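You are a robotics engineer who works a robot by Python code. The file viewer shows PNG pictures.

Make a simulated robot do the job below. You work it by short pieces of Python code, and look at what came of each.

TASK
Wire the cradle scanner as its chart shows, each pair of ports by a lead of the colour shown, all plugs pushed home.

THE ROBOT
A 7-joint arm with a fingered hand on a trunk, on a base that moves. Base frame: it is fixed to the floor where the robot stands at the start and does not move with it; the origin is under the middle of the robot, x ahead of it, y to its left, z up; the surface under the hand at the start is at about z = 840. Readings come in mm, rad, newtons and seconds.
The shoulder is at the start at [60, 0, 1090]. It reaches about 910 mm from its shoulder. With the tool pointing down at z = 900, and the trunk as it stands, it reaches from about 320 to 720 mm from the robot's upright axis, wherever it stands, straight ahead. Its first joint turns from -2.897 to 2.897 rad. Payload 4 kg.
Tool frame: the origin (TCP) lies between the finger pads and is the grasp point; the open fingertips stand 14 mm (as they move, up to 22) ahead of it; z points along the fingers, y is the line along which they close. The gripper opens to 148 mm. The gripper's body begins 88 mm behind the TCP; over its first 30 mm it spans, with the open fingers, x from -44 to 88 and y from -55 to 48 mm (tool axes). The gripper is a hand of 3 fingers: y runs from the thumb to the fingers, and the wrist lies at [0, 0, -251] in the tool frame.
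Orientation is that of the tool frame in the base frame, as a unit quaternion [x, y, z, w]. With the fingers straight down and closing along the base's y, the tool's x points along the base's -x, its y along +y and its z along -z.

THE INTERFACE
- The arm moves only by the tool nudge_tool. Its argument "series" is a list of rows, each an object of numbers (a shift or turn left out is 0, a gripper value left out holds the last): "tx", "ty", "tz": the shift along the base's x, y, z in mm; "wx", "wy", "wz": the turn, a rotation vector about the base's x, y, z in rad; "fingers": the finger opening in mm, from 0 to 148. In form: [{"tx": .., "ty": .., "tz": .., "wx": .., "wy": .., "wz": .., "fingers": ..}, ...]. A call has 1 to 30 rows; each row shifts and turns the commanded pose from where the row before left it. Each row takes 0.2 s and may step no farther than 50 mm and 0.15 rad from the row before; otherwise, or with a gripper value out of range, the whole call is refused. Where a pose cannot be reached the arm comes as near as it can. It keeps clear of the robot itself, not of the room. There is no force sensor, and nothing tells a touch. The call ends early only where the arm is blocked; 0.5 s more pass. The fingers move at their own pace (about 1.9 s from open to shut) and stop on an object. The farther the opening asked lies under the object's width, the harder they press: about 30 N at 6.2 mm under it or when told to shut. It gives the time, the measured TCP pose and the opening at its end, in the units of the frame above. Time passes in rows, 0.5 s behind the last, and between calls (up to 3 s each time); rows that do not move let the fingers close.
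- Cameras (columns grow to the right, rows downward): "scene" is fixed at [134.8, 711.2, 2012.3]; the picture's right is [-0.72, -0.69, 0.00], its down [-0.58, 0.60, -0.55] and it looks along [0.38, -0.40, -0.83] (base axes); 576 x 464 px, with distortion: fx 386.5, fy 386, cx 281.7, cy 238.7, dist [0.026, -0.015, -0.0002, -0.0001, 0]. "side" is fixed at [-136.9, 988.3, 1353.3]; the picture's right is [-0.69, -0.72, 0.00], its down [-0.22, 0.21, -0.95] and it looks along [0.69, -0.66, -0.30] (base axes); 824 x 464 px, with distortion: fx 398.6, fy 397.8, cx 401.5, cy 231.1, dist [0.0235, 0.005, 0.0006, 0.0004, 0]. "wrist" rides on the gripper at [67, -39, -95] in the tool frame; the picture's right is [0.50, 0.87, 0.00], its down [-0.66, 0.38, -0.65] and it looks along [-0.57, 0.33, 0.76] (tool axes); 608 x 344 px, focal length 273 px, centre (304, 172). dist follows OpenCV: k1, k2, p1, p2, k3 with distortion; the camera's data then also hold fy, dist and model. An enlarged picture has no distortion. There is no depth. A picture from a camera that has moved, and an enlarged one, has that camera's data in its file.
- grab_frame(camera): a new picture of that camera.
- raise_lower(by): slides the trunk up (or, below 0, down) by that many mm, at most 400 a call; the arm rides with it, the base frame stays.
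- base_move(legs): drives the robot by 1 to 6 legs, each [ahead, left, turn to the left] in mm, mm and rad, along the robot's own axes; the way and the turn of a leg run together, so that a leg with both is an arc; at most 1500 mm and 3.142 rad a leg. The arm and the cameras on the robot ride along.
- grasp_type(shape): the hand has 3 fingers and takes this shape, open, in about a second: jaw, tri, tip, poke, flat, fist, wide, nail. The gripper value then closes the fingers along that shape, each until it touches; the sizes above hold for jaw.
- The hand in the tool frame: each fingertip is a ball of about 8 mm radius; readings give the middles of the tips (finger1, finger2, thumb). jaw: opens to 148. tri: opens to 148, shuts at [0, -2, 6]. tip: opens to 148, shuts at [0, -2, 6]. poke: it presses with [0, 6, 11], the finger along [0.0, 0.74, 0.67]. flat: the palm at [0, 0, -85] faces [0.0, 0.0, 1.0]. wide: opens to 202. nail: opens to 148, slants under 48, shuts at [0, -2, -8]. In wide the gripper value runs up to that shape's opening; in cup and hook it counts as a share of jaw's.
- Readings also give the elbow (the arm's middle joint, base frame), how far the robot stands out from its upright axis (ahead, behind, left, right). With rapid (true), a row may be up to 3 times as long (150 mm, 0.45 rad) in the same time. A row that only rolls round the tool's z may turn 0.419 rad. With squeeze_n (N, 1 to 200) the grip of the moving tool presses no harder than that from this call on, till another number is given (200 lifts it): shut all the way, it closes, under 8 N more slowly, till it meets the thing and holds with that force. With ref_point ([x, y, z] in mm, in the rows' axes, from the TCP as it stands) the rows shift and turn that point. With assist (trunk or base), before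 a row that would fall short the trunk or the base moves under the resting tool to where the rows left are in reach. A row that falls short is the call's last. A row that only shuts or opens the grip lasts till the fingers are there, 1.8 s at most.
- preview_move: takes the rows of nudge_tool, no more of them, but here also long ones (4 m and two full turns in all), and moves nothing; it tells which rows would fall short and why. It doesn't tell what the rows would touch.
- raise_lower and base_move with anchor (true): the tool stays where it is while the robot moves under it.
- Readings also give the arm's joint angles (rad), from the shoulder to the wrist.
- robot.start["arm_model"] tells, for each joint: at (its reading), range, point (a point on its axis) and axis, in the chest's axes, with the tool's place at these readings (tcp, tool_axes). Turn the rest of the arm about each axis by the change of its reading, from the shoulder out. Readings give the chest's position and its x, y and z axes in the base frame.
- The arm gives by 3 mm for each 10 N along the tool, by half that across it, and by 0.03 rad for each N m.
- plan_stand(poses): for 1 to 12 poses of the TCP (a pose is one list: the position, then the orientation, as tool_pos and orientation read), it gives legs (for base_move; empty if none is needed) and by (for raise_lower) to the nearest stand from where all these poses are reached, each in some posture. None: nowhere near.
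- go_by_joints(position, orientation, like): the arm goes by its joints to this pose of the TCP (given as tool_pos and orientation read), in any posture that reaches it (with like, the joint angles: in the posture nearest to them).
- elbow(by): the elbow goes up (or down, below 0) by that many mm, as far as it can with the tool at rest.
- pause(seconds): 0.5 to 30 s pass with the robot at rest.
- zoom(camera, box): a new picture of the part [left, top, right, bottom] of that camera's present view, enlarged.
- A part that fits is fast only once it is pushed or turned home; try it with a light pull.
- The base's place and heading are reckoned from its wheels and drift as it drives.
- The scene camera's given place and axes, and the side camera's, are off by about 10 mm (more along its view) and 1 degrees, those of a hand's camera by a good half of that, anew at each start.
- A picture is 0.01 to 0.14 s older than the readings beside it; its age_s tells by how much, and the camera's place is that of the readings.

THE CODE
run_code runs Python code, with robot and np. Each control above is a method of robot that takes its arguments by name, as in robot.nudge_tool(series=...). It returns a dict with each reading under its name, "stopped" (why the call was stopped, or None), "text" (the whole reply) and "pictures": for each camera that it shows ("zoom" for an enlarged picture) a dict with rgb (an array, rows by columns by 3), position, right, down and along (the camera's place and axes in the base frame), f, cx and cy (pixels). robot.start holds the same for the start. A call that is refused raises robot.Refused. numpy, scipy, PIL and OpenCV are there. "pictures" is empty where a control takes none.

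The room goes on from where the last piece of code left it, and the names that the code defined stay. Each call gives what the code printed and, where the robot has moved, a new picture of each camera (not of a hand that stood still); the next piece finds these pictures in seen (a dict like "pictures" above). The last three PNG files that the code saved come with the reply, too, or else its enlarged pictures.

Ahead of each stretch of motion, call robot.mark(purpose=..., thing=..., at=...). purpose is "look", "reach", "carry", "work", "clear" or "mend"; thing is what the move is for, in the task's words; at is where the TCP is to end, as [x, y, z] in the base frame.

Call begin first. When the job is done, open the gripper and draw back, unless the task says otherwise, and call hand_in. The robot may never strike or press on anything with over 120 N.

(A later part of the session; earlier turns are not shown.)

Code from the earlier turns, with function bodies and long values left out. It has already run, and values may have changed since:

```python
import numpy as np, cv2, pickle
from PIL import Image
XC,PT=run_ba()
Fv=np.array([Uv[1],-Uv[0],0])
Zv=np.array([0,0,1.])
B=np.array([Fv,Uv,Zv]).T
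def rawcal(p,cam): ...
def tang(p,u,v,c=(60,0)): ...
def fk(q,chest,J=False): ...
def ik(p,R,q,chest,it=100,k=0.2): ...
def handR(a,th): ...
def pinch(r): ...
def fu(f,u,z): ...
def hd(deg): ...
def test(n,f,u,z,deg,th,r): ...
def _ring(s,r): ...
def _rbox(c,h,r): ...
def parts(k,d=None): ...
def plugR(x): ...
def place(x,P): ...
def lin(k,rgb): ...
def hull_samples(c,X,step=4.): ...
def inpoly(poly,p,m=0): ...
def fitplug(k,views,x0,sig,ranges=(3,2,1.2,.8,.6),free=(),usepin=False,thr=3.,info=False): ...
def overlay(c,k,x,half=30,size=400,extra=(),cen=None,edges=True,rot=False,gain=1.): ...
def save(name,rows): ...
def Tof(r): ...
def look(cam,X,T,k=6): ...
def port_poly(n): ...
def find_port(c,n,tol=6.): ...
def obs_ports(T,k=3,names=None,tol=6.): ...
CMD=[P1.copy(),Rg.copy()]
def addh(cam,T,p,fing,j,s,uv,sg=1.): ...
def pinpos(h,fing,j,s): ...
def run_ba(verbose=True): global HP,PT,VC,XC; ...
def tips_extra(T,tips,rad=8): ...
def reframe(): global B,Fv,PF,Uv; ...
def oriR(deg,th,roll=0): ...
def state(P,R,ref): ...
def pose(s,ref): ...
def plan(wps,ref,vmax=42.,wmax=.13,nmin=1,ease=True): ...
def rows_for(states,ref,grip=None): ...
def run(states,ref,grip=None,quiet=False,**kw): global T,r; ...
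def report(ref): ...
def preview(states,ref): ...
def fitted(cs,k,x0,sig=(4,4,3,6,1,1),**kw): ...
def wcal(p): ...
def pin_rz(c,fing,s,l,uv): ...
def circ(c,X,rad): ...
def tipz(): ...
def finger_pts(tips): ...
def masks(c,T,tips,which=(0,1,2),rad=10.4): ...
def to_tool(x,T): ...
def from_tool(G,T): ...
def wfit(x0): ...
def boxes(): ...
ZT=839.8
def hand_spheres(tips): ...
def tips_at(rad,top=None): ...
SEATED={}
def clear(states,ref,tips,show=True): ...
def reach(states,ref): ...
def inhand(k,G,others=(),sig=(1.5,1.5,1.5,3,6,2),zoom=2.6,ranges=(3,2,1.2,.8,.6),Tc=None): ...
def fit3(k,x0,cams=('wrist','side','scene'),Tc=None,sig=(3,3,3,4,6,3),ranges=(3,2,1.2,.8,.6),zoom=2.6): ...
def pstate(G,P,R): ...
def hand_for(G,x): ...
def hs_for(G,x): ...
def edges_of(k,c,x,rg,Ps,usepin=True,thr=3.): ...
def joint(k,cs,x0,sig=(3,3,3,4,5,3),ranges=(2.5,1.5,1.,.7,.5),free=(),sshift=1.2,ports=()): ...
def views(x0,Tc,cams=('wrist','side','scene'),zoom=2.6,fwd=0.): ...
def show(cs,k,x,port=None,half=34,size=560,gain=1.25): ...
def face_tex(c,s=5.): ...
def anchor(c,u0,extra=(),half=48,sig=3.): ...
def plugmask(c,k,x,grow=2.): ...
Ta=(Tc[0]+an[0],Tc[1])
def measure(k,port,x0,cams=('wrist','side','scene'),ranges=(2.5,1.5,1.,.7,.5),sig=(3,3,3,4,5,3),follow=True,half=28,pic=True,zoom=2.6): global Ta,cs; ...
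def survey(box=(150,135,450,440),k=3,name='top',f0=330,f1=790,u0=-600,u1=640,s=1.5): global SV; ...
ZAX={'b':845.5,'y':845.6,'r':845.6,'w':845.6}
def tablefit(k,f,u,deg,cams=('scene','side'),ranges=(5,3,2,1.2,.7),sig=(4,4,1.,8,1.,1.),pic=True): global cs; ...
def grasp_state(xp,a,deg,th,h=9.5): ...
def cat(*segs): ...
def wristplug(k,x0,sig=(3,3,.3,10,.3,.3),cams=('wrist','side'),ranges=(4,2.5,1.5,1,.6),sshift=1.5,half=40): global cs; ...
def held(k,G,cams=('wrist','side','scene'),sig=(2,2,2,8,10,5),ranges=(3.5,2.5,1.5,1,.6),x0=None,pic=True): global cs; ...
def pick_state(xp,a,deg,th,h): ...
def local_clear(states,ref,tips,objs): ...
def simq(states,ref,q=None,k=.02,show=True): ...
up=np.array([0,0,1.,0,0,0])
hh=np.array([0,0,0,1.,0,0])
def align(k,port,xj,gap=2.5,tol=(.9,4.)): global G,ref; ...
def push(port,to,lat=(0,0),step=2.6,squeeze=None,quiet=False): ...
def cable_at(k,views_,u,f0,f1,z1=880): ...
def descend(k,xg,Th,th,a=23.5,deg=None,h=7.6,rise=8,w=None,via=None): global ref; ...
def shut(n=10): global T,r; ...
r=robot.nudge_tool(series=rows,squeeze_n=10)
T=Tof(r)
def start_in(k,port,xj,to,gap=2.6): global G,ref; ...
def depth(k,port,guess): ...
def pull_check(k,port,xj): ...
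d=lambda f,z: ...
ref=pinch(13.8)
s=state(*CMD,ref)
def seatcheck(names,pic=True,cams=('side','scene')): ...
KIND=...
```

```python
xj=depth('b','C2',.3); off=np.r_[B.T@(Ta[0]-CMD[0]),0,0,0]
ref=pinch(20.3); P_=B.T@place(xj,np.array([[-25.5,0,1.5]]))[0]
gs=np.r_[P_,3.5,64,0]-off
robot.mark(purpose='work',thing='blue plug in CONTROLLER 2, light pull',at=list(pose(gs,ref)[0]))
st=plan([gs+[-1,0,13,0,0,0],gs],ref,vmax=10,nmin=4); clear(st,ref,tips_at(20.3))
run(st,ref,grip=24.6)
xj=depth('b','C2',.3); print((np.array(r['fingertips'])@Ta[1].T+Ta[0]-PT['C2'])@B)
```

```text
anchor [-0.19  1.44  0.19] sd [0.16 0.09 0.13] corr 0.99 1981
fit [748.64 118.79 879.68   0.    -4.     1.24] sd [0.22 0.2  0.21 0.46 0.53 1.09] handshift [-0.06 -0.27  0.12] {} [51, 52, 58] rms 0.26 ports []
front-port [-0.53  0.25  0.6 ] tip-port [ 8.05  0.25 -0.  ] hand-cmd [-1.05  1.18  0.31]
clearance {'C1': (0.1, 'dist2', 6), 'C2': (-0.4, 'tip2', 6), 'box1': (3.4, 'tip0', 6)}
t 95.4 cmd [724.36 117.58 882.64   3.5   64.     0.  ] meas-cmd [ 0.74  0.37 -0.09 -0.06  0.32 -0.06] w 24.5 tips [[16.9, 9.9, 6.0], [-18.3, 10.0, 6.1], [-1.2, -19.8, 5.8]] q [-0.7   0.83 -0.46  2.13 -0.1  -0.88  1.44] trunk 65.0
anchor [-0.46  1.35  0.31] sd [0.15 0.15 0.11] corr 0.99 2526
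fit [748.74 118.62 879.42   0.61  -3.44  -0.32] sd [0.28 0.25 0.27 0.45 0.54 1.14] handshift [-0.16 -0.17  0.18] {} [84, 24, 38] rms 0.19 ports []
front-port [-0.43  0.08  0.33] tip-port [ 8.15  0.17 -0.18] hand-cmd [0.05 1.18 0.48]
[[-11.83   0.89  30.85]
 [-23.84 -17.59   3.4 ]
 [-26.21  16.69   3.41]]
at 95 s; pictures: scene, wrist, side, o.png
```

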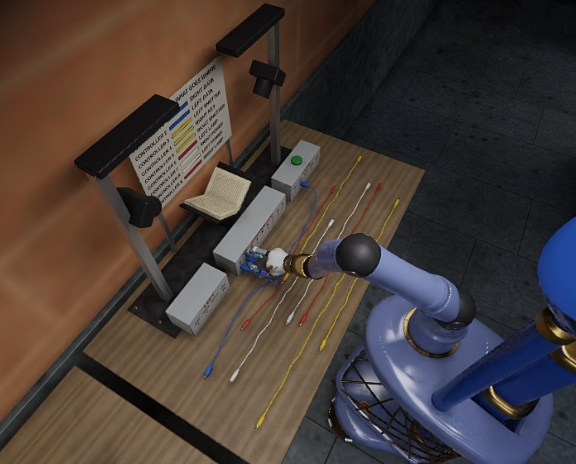

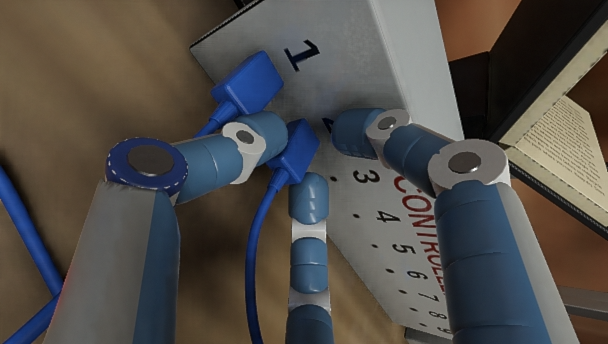

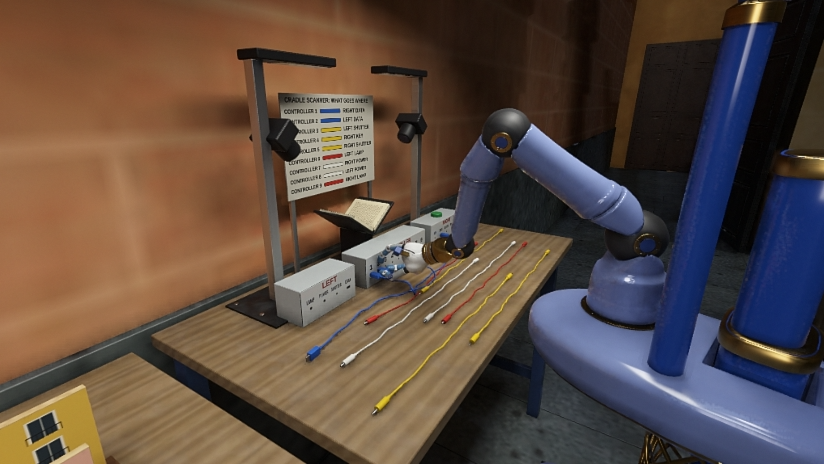

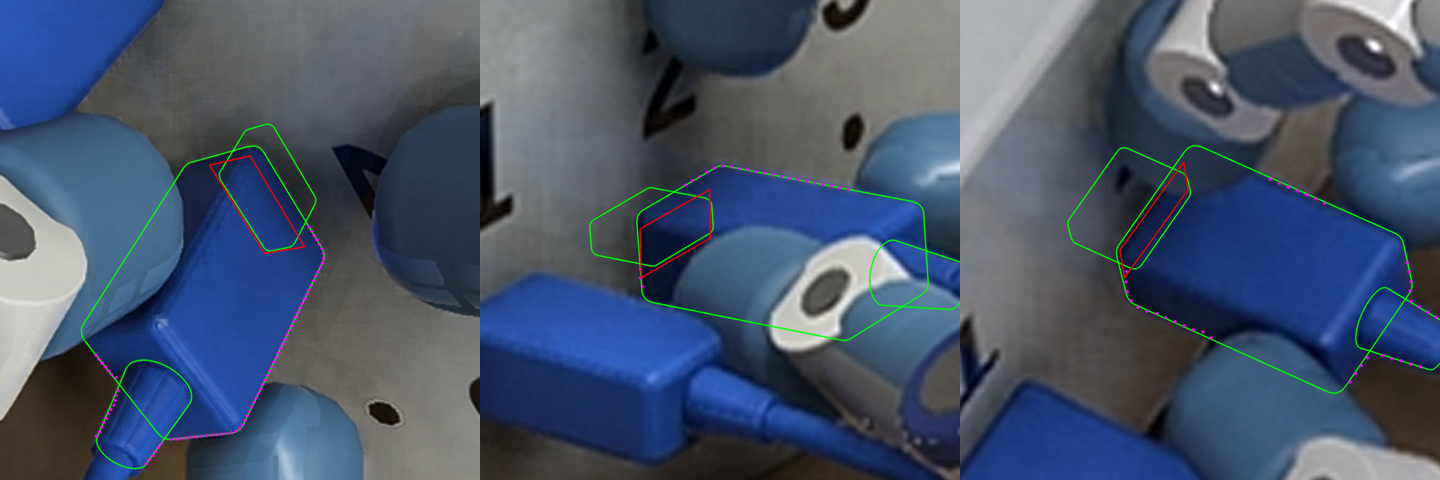

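```python
s=state(*CMD,ref)
run([s+[0,0,-1,0,0,0],s+[0,0,-2,0,0,0],s+[0,0,-3,0,0,0],s+[0,0,-3,0,0,0],s+[0,0,-3,0,0,0],s+[0,0,-3,0,0,0]],ref,grip=0,squeeze_n=6)
xj=depth('b','C2',.3); print((np.array(r['fingertips'])@Ta[1].T+Ta[0]-PT['C2'])@B)
s=state(*CMD,ref)
run([s+[-1.3,0,0,0,0,0],s+[-2.6,0,0,0,0,0]],ref)
xj=depth('b','C2',.5); print((np.array(r['fingertips'])@Ta[1].T+Ta[0]-PT['C2'])@B)
```

```text
t 97.0 cmd [724.36 117.58 879.64   3.5   64.     0.  ] meas-cmd [ 0.46  0.12  1.91 -0.21  0.25 -0.11] w 13.8 tips [[2.1, 0.3, 4.9], [-16.1, 9.2, 5.8], [-0.6, -16.8, 5.4]] q [-0.7   0.84 -0.46  2.12 -0.1  -0.89  1.44] trunk 65.0
anchor [0.14 1.91 1.16] sd [0.11 0.09 0.09] corr 0.99 621
fit [748.9  118.26 878.79   0.88  -0.95  -0.61] sd [0.4  0.38 0.53 0.89 1.4  1.45] handshift [-0.17 -0.2   0.16] {} [49, 4, 28] rms 0.23 ports []
front-port [-0.27 -0.28 -0.29] tip-port [ 8.33 -0.15 -0.43] hand-cmd [0.38 1.7  1.31]
[[-20.16   1.77  13.27]
 [-23.29 -15.26   2.72]
 [-25.21  14.94   3.22]]
t 97.9 cmd [721.76 117.58 879.64   3.5   64.     0.  ] meas-cmd [ 2.98  0.99  1.11 -0.14  0.34 -0.01] w 10.8 tips [[2.1, 0.3, 4.9], [-14.5, 10.1, 6.4], [0.2, -16.9, 5.9]] q [-0.7   0.84 -0.46  2.13 -0.1  -0.89  1.44] trunk 65.0
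anchor [-0.8   1.96  0.89] sd [0.14 0.09 0.11] corr 0.97 605
fit [749.   118.25 878.73   1.09  -0.22  -0.74] sd [0.38 0.39 0.51 0.88 1.4  1.45] handshift [-0.12 -0.27  0.24] {} [47, 5, 31] rms 0.26 ports []
front-port [-0.17 -0.3  -0.35] tip-port [ 8.43 -0.13 -0.38] hand-cmd [1.98 1.69 1.13]
[[-21.16   1.76  13.09]
 [-22.92 -15.16   3.91]
 [-25.5   15.48   3.42]]
at 98 s; pictures: scene, wrist, side, o.png
```

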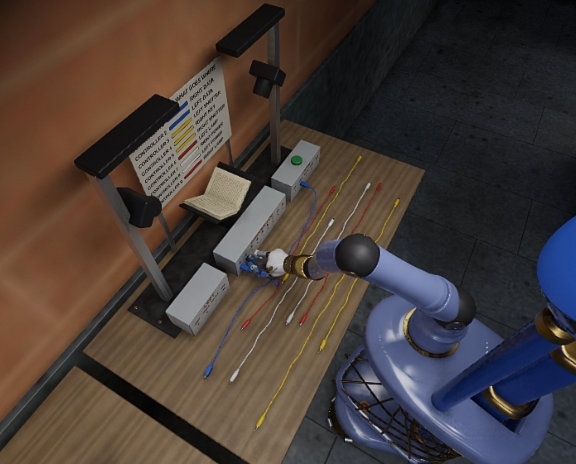

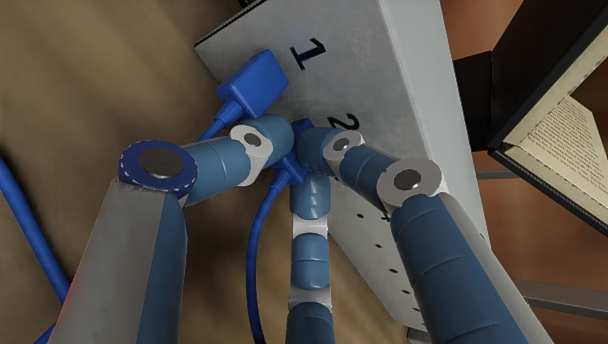

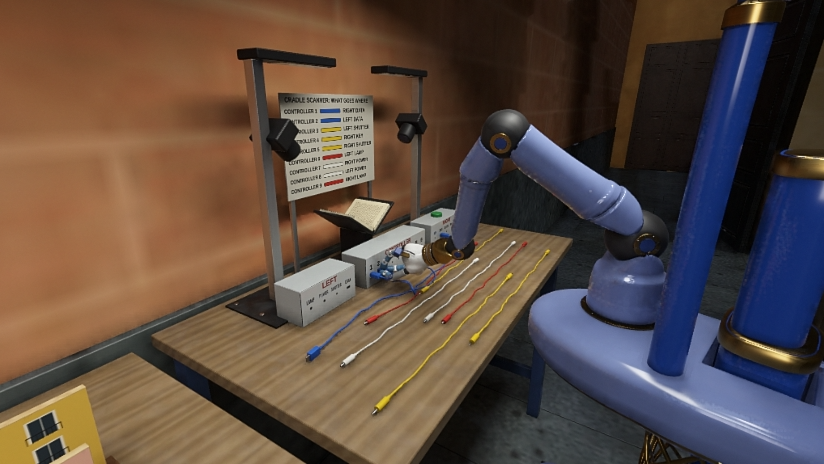

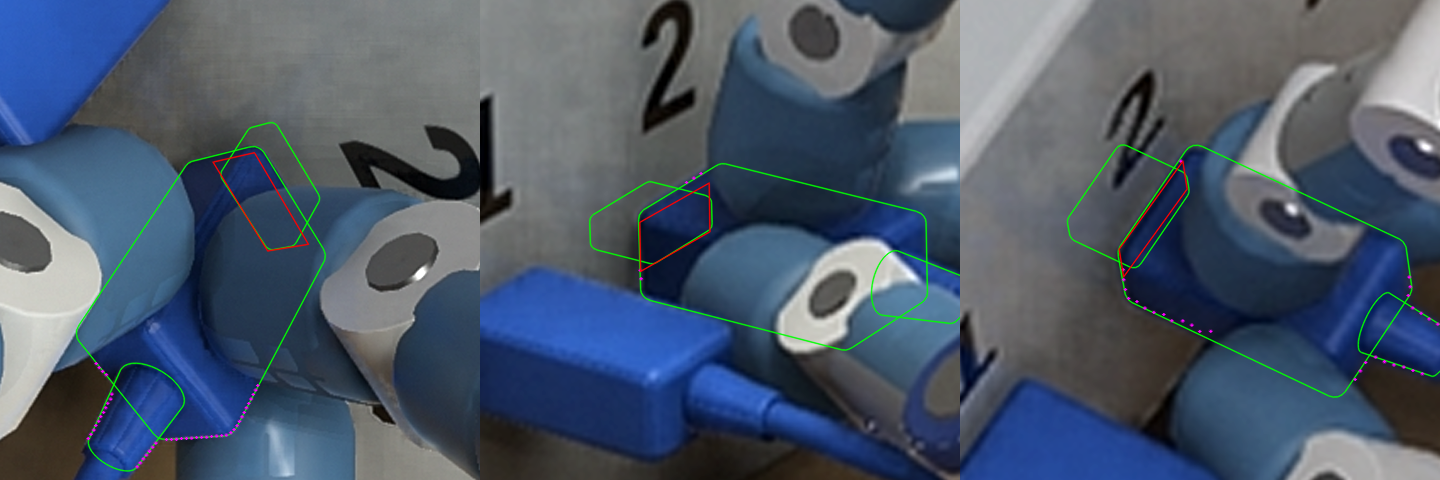

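```python
x0=np.array([648,504,848.6,96,0,90.]); cen=place(x0,np.array([[-12.,0,0]]))[0]
cs=[look(c,cen,T,6) for c in ('scene','side')]
x_=fitplug('b',cs,x0,[4,4,1.5,6,2,20],ranges=(5,3,2))[0]
xe=joint('b',cs,x_,sig=(4,4,1.5,6,2,10),ranges=(2,1.2,.7))[0]
c=look('side',fu(650,40,860),T,4)
save('o',[[overlay(c_,'b',xe,half=35,size=400,gain=1.3) for c_ in cs]+[np.clip(c['rgb'][30:430]*1.3,0,255).astype(np.uint8)]])
```

```text
fit [646.13 506.03 848.36  95.71   0.62  89.74] sd [0.13 0.13 0.17 0.29 0.43 0.59] handshift [0. 0. 0.] {} [111, 129] rms 0.24 ports []
at 98 s; pictures: o.png
```

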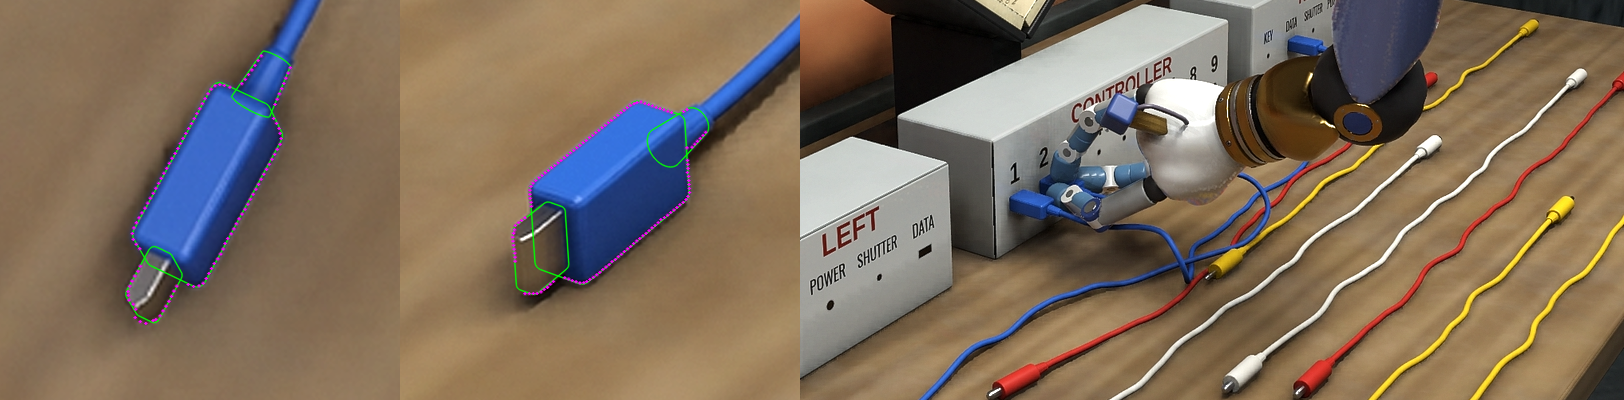

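```python
robot.mark(purpose='clear',thing='blue plug in CONTROLLER 2',at=list(CMD[0]-Fv*20+Zv*20))
s=state(*CMD,ref); rows,poses=rows_for([s+[1.8,0,.4,0,0,0]],ref); rows+=[dict(fingers=25.2)]
r=robot.nudge_tool(series=rows,squeeze_n=8); T=Tof(r); CMD[:]=list(poses[-1])
ref=np.array(tips_at(23.3)[1]); s=state(*CMD,ref)
a_=np.r_[B.T@hd(xe[3]),0,0,0]; l_=np.r_[B.T@hd(xe[3]+90),0,0,0]
t0=np.r_[xe[:2],ZT+15.2,xe[3],60,0]-14*a_-17*l_
st=plan([s+[-8,0,7,0,0,0],s+[-28,20,36,10,0,0],[665,330,925,55,62],t0+[0,-3,22,0,0,0],t0+[0,0,9,0,0,0]],ref); clear(st,ref,tips_at(21)); simq(st[::3],ref,k=0); print(len(st))
robot.mark(purpose='reach',thing='second blue lead, left plug',at=list(pose(t0,ref)[0]))
run(st,ref,grip=lambda i,n:25.2 if i<4 else 30.6)
xe2,Th=wristplug('b',xe,sig=(.3,.3,.2,1,.5,.5),cams=('wrist','side'),sshift=2.5,ranges=(3,2,1.2,.6),half=50)
seatcheck(['C1','C2'],pic=False)
```

```text
clearance {'box1': (12.5, 'tip0', 0), 'C1': (3.4, 'tip2', 0), 'C2': (2.1, 'tip2', 0), 'table': (16.7, 'dist1', 15)}
[[ 3.51 64.   -0.7   0.8  -0.46  2.17 -0.11 -0.9   1.44  0.  ]
 [22.46 63.79 -0.64  0.67 -0.45  2.26 -0.52 -0.99  1.46  0.  ]
 [44.27 62.59 -0.69  0.66 -0.37  2.16 -0.82 -0.97  1.51  0.  ]
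 [66.17 61.45 -0.69  0.75 -0.29  1.89 -1.2  -0.99  1.69  0.  ]
 [88.06 60.38 -0.7   0.97 -0.25  1.47 -1.56 -1.12  1.89  0.  ]
 [95.71 60.   -0.71  1.13 -0.23  1.23 -1.63 -1.17  1.95  0.  ]]
16
t 103.0 cmd [664.44 493.79 864.    95.71  60.     0.  ] meas-cmd [ 2.45  0.98 -0.04  0.11  0.07  0.15] w 28.1 tips [[20.5, 10.5, 6.7], [-19.9, 11.2, 6.0], [0.2, -23.1, 6.4]] q [-0.73  1.14 -0.26  1.22 -1.61 -1.19  1.96] trunk 65.0
fit [646.2  505.98 848.38  95.22   0.41  89.67] sd [0.17 0.17 0.15 0.26 0.34 0.43] handshift [-0.38 -0.08  1.67] {} [123, 104] rms 0.28 ports []
hand-cmd [0.87 0.38 1.68] tips in plug frame [[4.6, 47.0, -3.3], [-13.3, 17.3, 17.5], [-13.3, 17.6, -22.3]]
C1 front-port [-0.01  0.01 -0.05] angles [-1.85 -0.91  0.24] [59, 72]
C2 front-port [-0.35 -0.02  0.03] angles [ 1.29 -0.37 -0.12] [64, 62]
at 103 s; pictures: scene, wrist, side, o.png
```

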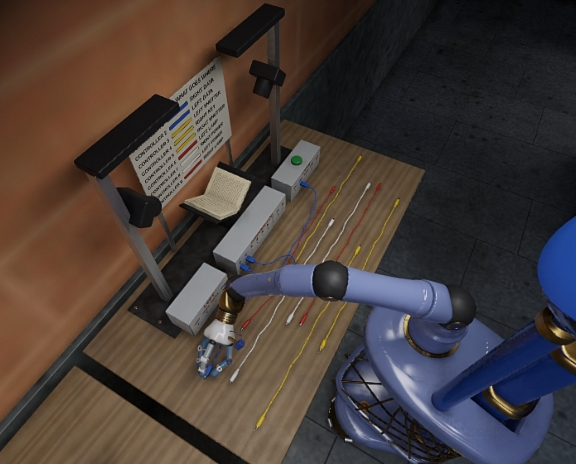

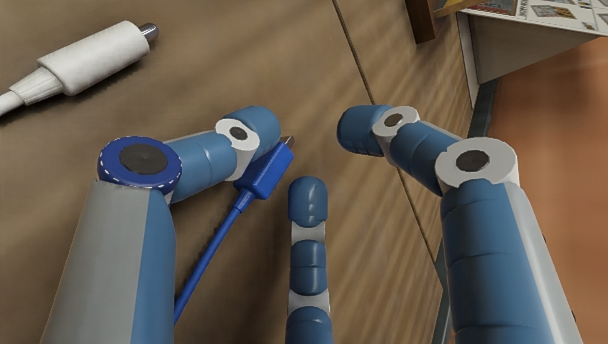

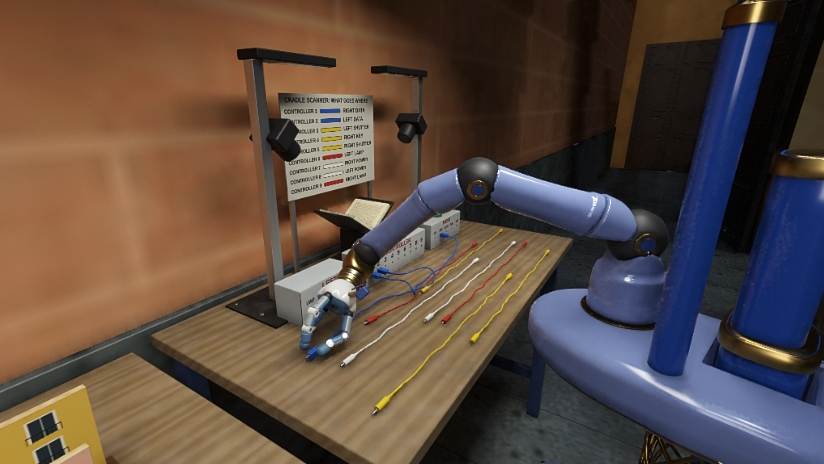

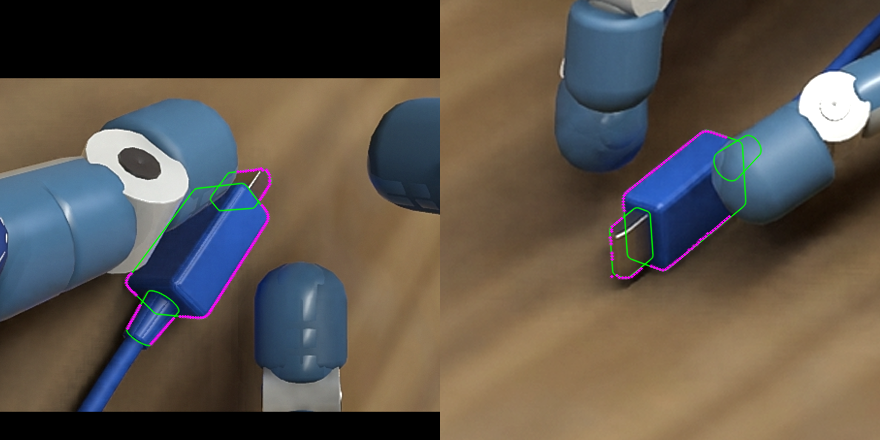

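```python
robot.mark(purpose='work',thing='second blue lead, tip its plug flat',at=list(CMD[0]+hd(xe[3]+90)*30))
s=state(*CMD,ref)-1.5*a_; b0=s-10.8*up+3.5*l_
st=[s-5*up+.5*l_,s-10*up+1.5*l_,b0]+[b0+l*l_+z*up for l,z in [(3,3),(7,6),(12,8.2),(16,9),(20,8.8),(23,8.2),(25,7.6)]]
run(st,ref)
xg=xe+20*l_; xg[2]=845.5; xg[4:]=0
xg,Th=wristplug('b',xg,sig=(6,4,1,10,2,10),cams=('wrist','side'),sshift=1,ranges=(7,5,3,2,1.2,.6),half=50)
```

```text
t 105.5 cmd [636.23 489.46 860.8   95.71  60.     0.  ] meas-cmd [-0.83  1.22  0.36 -0.05  0.1  -0.13] w 28.1 tips [[20.5, 10.5, 6.7], [-19.9, 12.5, 6.4], [0.2, -23.1, 6.4]] q [-0.74  1.07 -0.24  1.39 -1.58 -1.16  1.85] trunk 65.0
fit [626.49 500.88 847.93 105.61   0.25  29.  ] sd [0.53 0.51 0.51 0.41 0.46 0.52] handshift [ 0.99 -1.47 -0.05] {} [143, 85] rms 0.44 ports []
hand-cmd [ 0.56 -0.86  0.11] tips in plug frame [[6.9, 30.6, 31.8], [-14.0, 0.1, 15.3], [-7.1, 35.1, -4.6]]
at 106 s; pictures: scene, wrist, side, o.png
```

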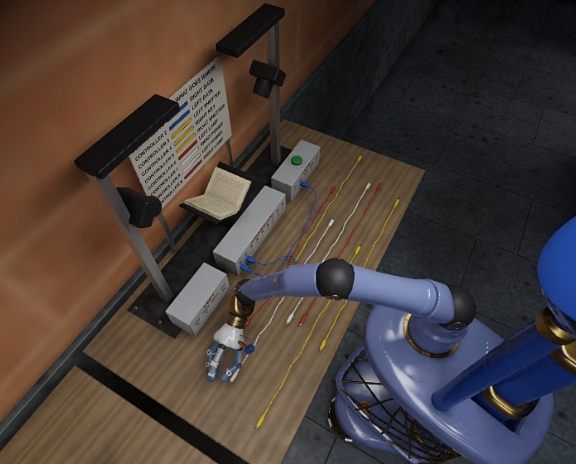

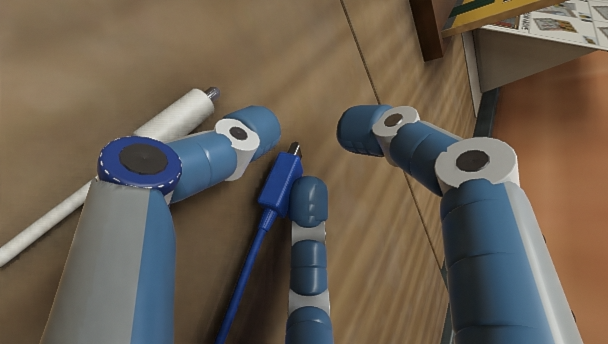

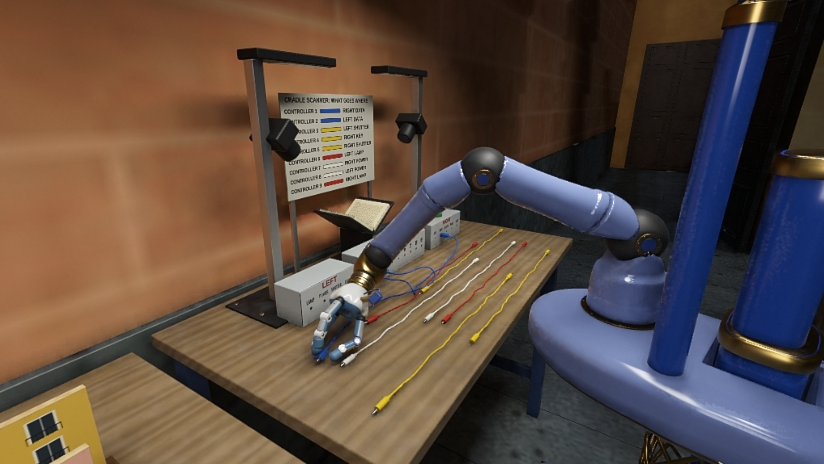

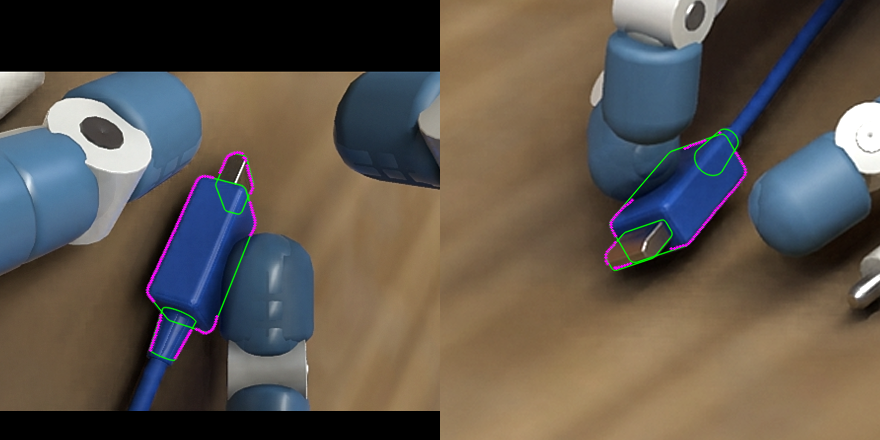

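```python
xe3,Th=wristplug('b',xg+[0,0,1,0,0,8],sig=(3,3,2,5,3,20),cams=('wrist','side'),sshift=1,ranges=(3,2,1.2,.6),half=40)
```

```text
fit [625.65 501.58 848.8  105.78   0.46  29.11] sd [0.57 0.55 0.55 0.41 0.47 0.5 ] handshift [ 0.34 -0.61  0.56] {} [144, 83] rms 0.35 ports []
hand-cmd [-0.09  0.    0.71] tips in plug frame [[7.2, 30.3, 31.6], [-13.8, -0.1, 15.2], [-6.9, 34.8, -4.8]]
at 106 s; pictures: o.png
```

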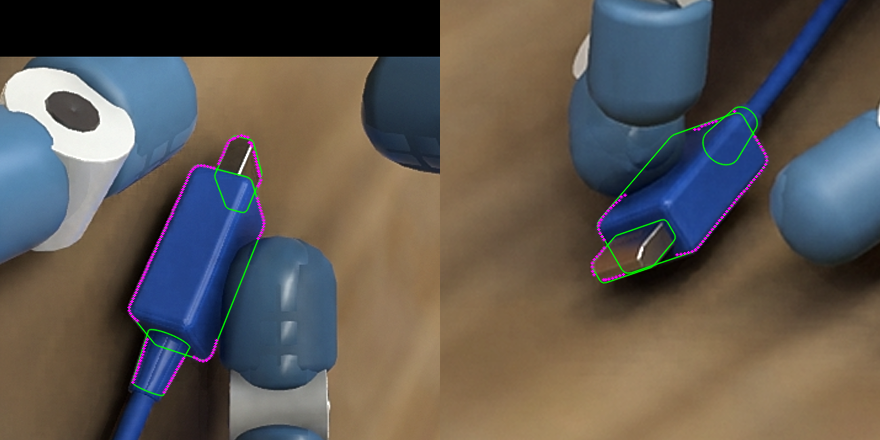

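```python
l_=np.r_[B.T@hd(xe3[3]+90),0,0,0]; a_=np.r_[B.T@hd(xe3[3]),0,0,0]; s=state(*CMD,ref)
st=[s+l*l_+z*up+h*hh for l,z,h in [(3.5,-.7,2.5),(7,-2,5),(9.5,-3.4,8),(10,-3.8,10),(10,-3.8,10)]]
run(st,ref)
xg=xe3+4*l_; xg[2]=845.5; xg[4:]=0
xg,Th=wristplug('b',xg,sig=(3,3,1,6,2,10),cams=('wrist','side'),sshift=1,ranges=(4,3,2,1.2,.6),half=40)
```

```text
t 107.0 cmd [626.61 486.75 857.   105.71  60.     0.  ] meas-cmd [ 0.97  0.84  1.53  0.03 -0.11 -0.06] w 28.6 tips [[20.5, 10.5, 6.7], [-18.1, 13.1, 5.0], [0.2, -23.1, 6.4]] q [-0.72  1.15 -0.26  1.22 -1.72 -1.31  1.88] trunk 65.0
fit [621.23 500.74 845.14 105.62   0.25  -0.12] sd [0.5  0.48 0.49 0.34 0.41 1.  ] handshift [-0.02 -0.86  0.72] {} [128, 91] rms 0.30 ports []
hand-cmd [ 0.46 -0.44  1.48] tips in plug frame [[2.6, 19.6, 43.0], [-15.0, -2.0, 16.1], [-15.0, 38.5, 13.5]]
at 107 s; pictures: scene, wrist, side, o.png
```

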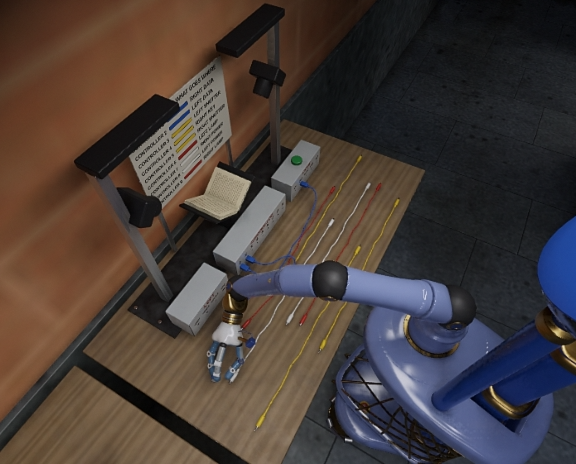

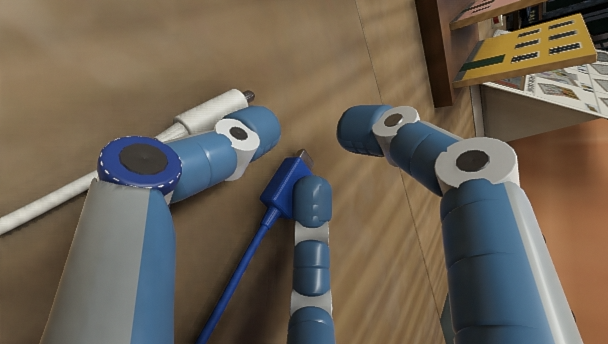

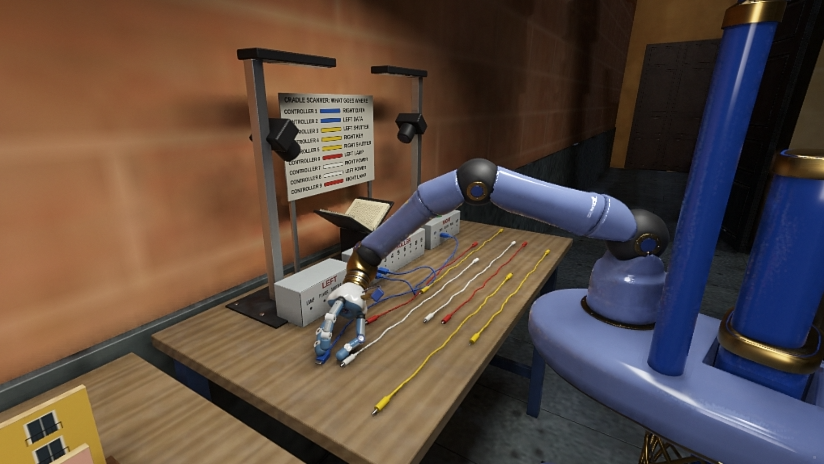

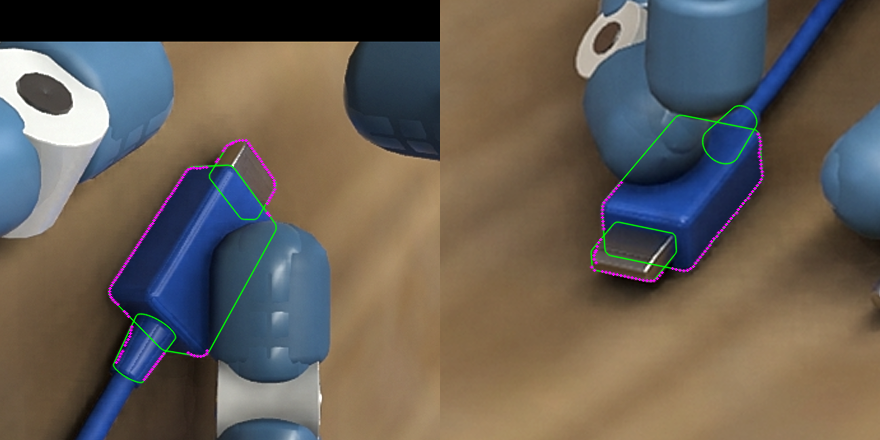

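```python
robot.mark(purpose='reach',thing='second blue lead, left plug',at=list(fu(627,478,860)))
Th=(Th[0]-Zv*1.0,Th[1])
ref=pinch(22); s=state(*CMD,ref)
xw1=np.array([574,481,845.6,90,0,0]); local_clear([grasp_state(xg,24,xg[3],63,8)],ref,tips_at(22),[('W1L','w',xw1)])
xg2,Th=descend('b',xg,Th,63,a=24,h=7.9,rise=11,via=[s+[1,0,3,0,0,0]+0*up])
```

```text
near {'W1L': (15.7, 'fing2', 0)}
clearance {'table': (-1.7, 'dist1', 5)}
t 108.7 cmd [627.32 477.98 847.32 105.62  63.     0.  ] meas-cmd [-0.45  0.73  1.16 -0.12 -0.13  0.1 ] w 29.0 tips [[19.0, 10.6, 6.1], [-17.8, 12.0, 5.5], [0.1, -21.8, 5.9]] q [-0.67  1.24 -0.24  1.09 -1.7  -1.35  1.91] trunk 65.0
fit [621.41 500.77 845.15 107.73   0.23  -0.14] sd [0.9  0.91 0.2  0.82 0.48 0.5 ] handshift [-0.71 -0.1  -1.08] {} [14] rms 0.36 ports []
hand-cmd [-0.92  0.28 -0.5 ] tips in plug frame [[-7.8, 1.7, 30.8], [-23.4, -17.2, 3.3], [-22.2, 21.0, 2.0]]
at 109 s; pictures: scene, wrist, side, o.png
```

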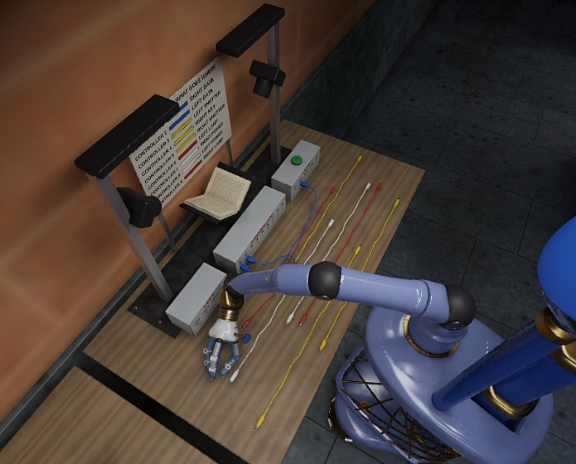

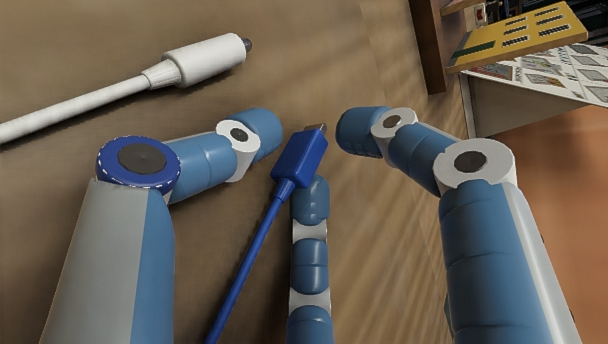

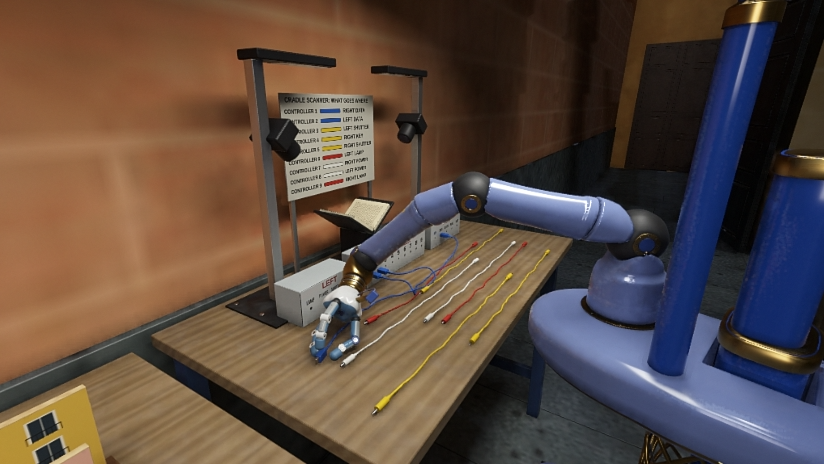

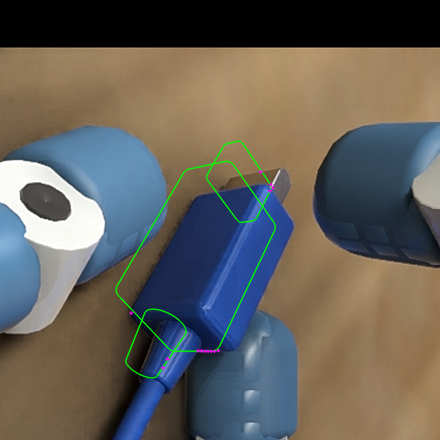

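```python
xe4,Th=wristplug('b',[624,501,848.6,104,0,85],sig=(6,3,1,6,2,20),cams=('wrist','side'),sshift=1,ranges=(6,4,3,2,1.2,.6),half=40)
```

```text
fit [625.57 501.32 848.28 107.25   0.08  90.21] sd [0.51 0.49 0.5  0.34 0.43 0.71] handshift [ 0.21 -0.72  1.02] {} [173, 77] rms 0.35 ports []
hand-cmd [-0.01 -0.34  1.6 ] tips in plug frame [[-8.1, 29.7, -5.3], [-23.5, 2.3, 13.9], [-22.6, 0.8, -24.3]]
at 109 s; pictures: o.png
```

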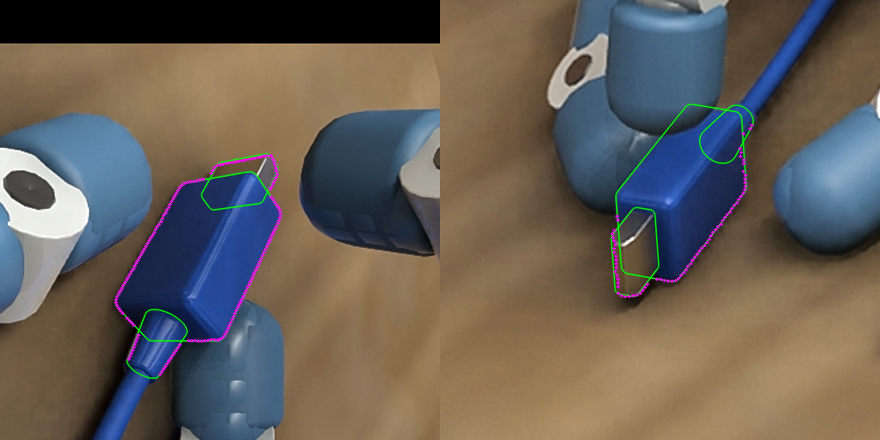

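```python
survey()
x,Th=wristplug('b',xe4,sig=(2,2,.5,6,1,3),cams=('wrist','side','scene'),half=60)
print(x,state(*CMD,ref))
Image.fromarray(robot.grab_frame(camera='wrist')['pictures']['wrist']['rgb']).resize((1216,688)).save('w.png')
```

```text
fit [625.41 501.4  848.38 107.37   0.14  90.04] sd [0.19 0.2  0.22 0.28 0.37 0.65] handshift [ 0.04 -0.81  1.22] {} [174, 74, 50] rms 0.34 ports []
hand-cmd [-0.18 -0.43  1.8 ] tips in plug frame [[-8.2, 29.9, -5.3], [-23.6, 2.4, 13.8], [-22.7, 1.0, -24.4]]
[625.41 501.4  848.38 107.37   0.14  90.04] [627.32 477.98 847.32 105.62  63.     0.  ]
at 109 s; pictures: top.png, o.png, w.png
```

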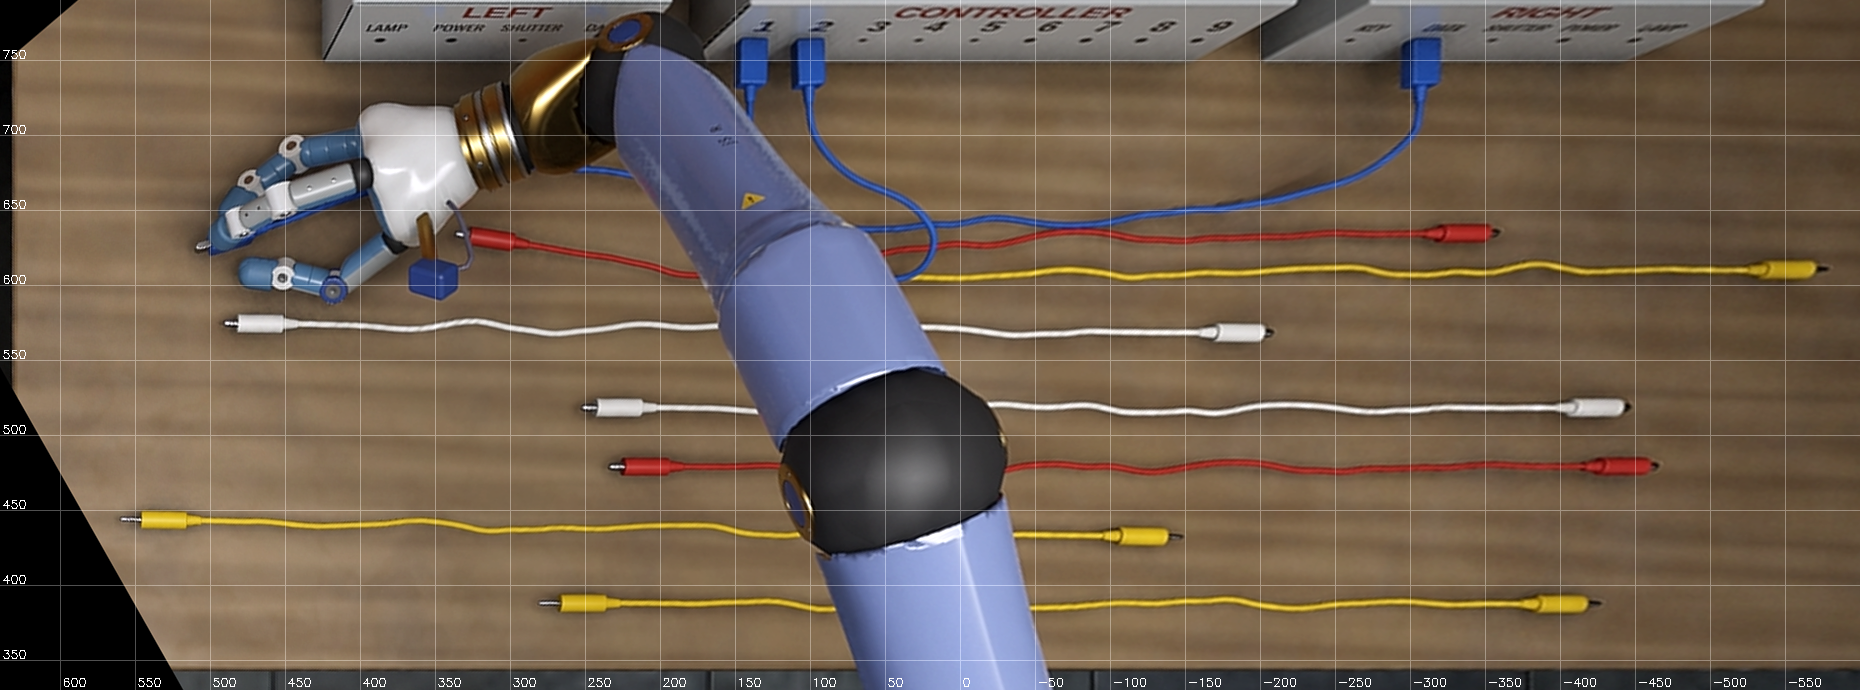

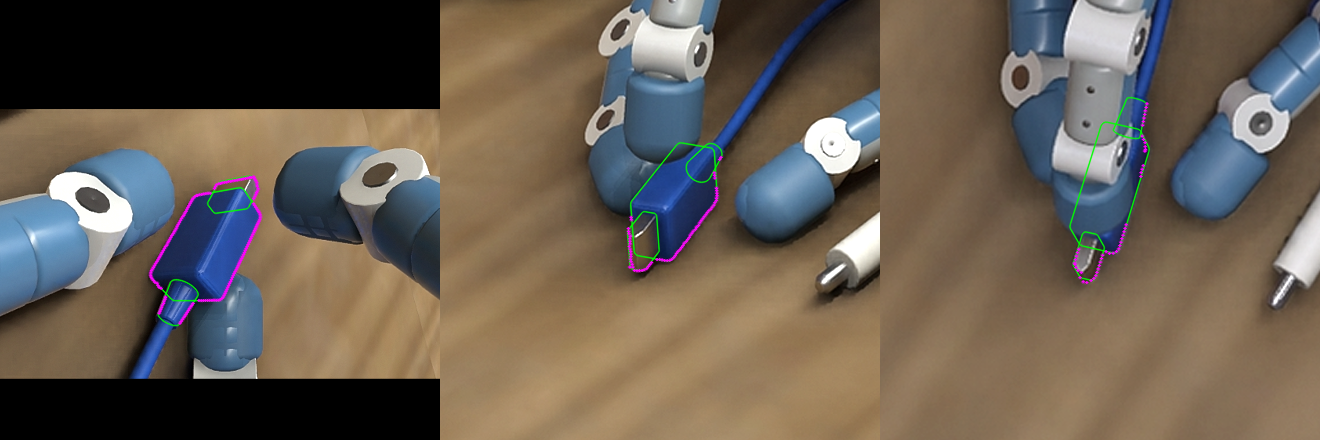

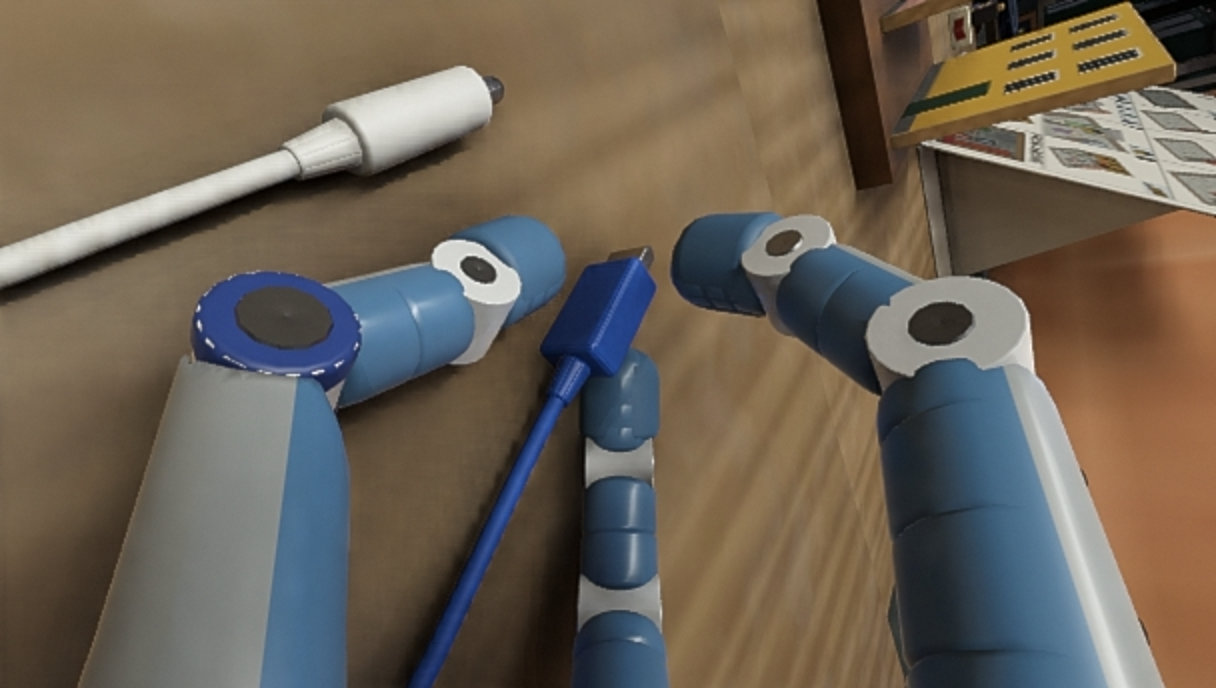

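```python
xe4=x.copy()
ref=np.array(tips_at(23.5)[2],float)
fw=B.T@hd(xe4[3]); rt=B.T@hd(xe4[3]-90)
def tp(a,lat,h): 
    p=xe4[:3]-a*fw+lat*rt; return np.array([p[0],p[1],ZT+h,xe4[3],63,0])
print(state(*CMD,ref), tp(22.7,-24.4,9.6))
w0=[tp(16,-19,14),tp(14,-14.3,15)]
arc=[tp(14,-13.8+l,15+z) for l,z in ((3,3),(7,6),(12,8.2),(16,9),(20,8.8),(25,7.5),(29,5.8))]
st=plan(w0,ref,vmax=8,nmin=3,ease=False)+arc
local_clear(st[:3],ref,tips_at(23.5),[('B','b',xe4)])
clear(st,ref,tips_at(23.5))
robot.mark(purpose='mend',thing='blue plug lying on edge',at=list(pose(st[-1],ref)[0]))
run(st,ref,grip=31)
xg=np.r_[xe4[:3]+14.6*rt,xe4[3],0,0]; xg[2]=ZAX['b']
x,Th=wristplug('b',xg,sig=(3,3,1,10,2,10),cams=('wrist','side','scene'),half=60)
```

```text
[607.81 472.17 846.65 105.62  63.     0.  ] [608.9  472.45 849.4  107.37  63.     0.  ]
near {'B': (0.5, 'tip2', 2)}
clearance {'table': (1.8, 'dist1', 0), 'box0': (9.7, 'link', 9)}
t 111.1 cmd [644.1  492.57 860.6  107.37  63.     0.  ] meas-cmd [-0.64 -1.26  0.38 -0.01 -0.17  0.2 ] w 30.5 tips [[20.1, 11.2, 6.2], [-21.2, 12.1, 6.3], [-0.6, -23.1, 5.3]] q [-0.65  1.4  -0.26  0.69 -1.74 -1.42  2.14] trunk 65.0
fit [640.27 505.82 845.36 107.31   0.76  -0.39] sd [0.16 0.15 0.18 0.6  0.75 1.27] handshift [-1.69  0.52  0.23] {} [17, 85, 50] rms 0.28 ports []
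hand-cmd [-2.   -0.08  0.38] tips in plug frame [[3.4, -18.1, 46.3], [-13.1, -39.3, 14.8], [-13.9, 1.5, 15.9]]
at 111 s; pictures: scene, wrist, side, o.png
```

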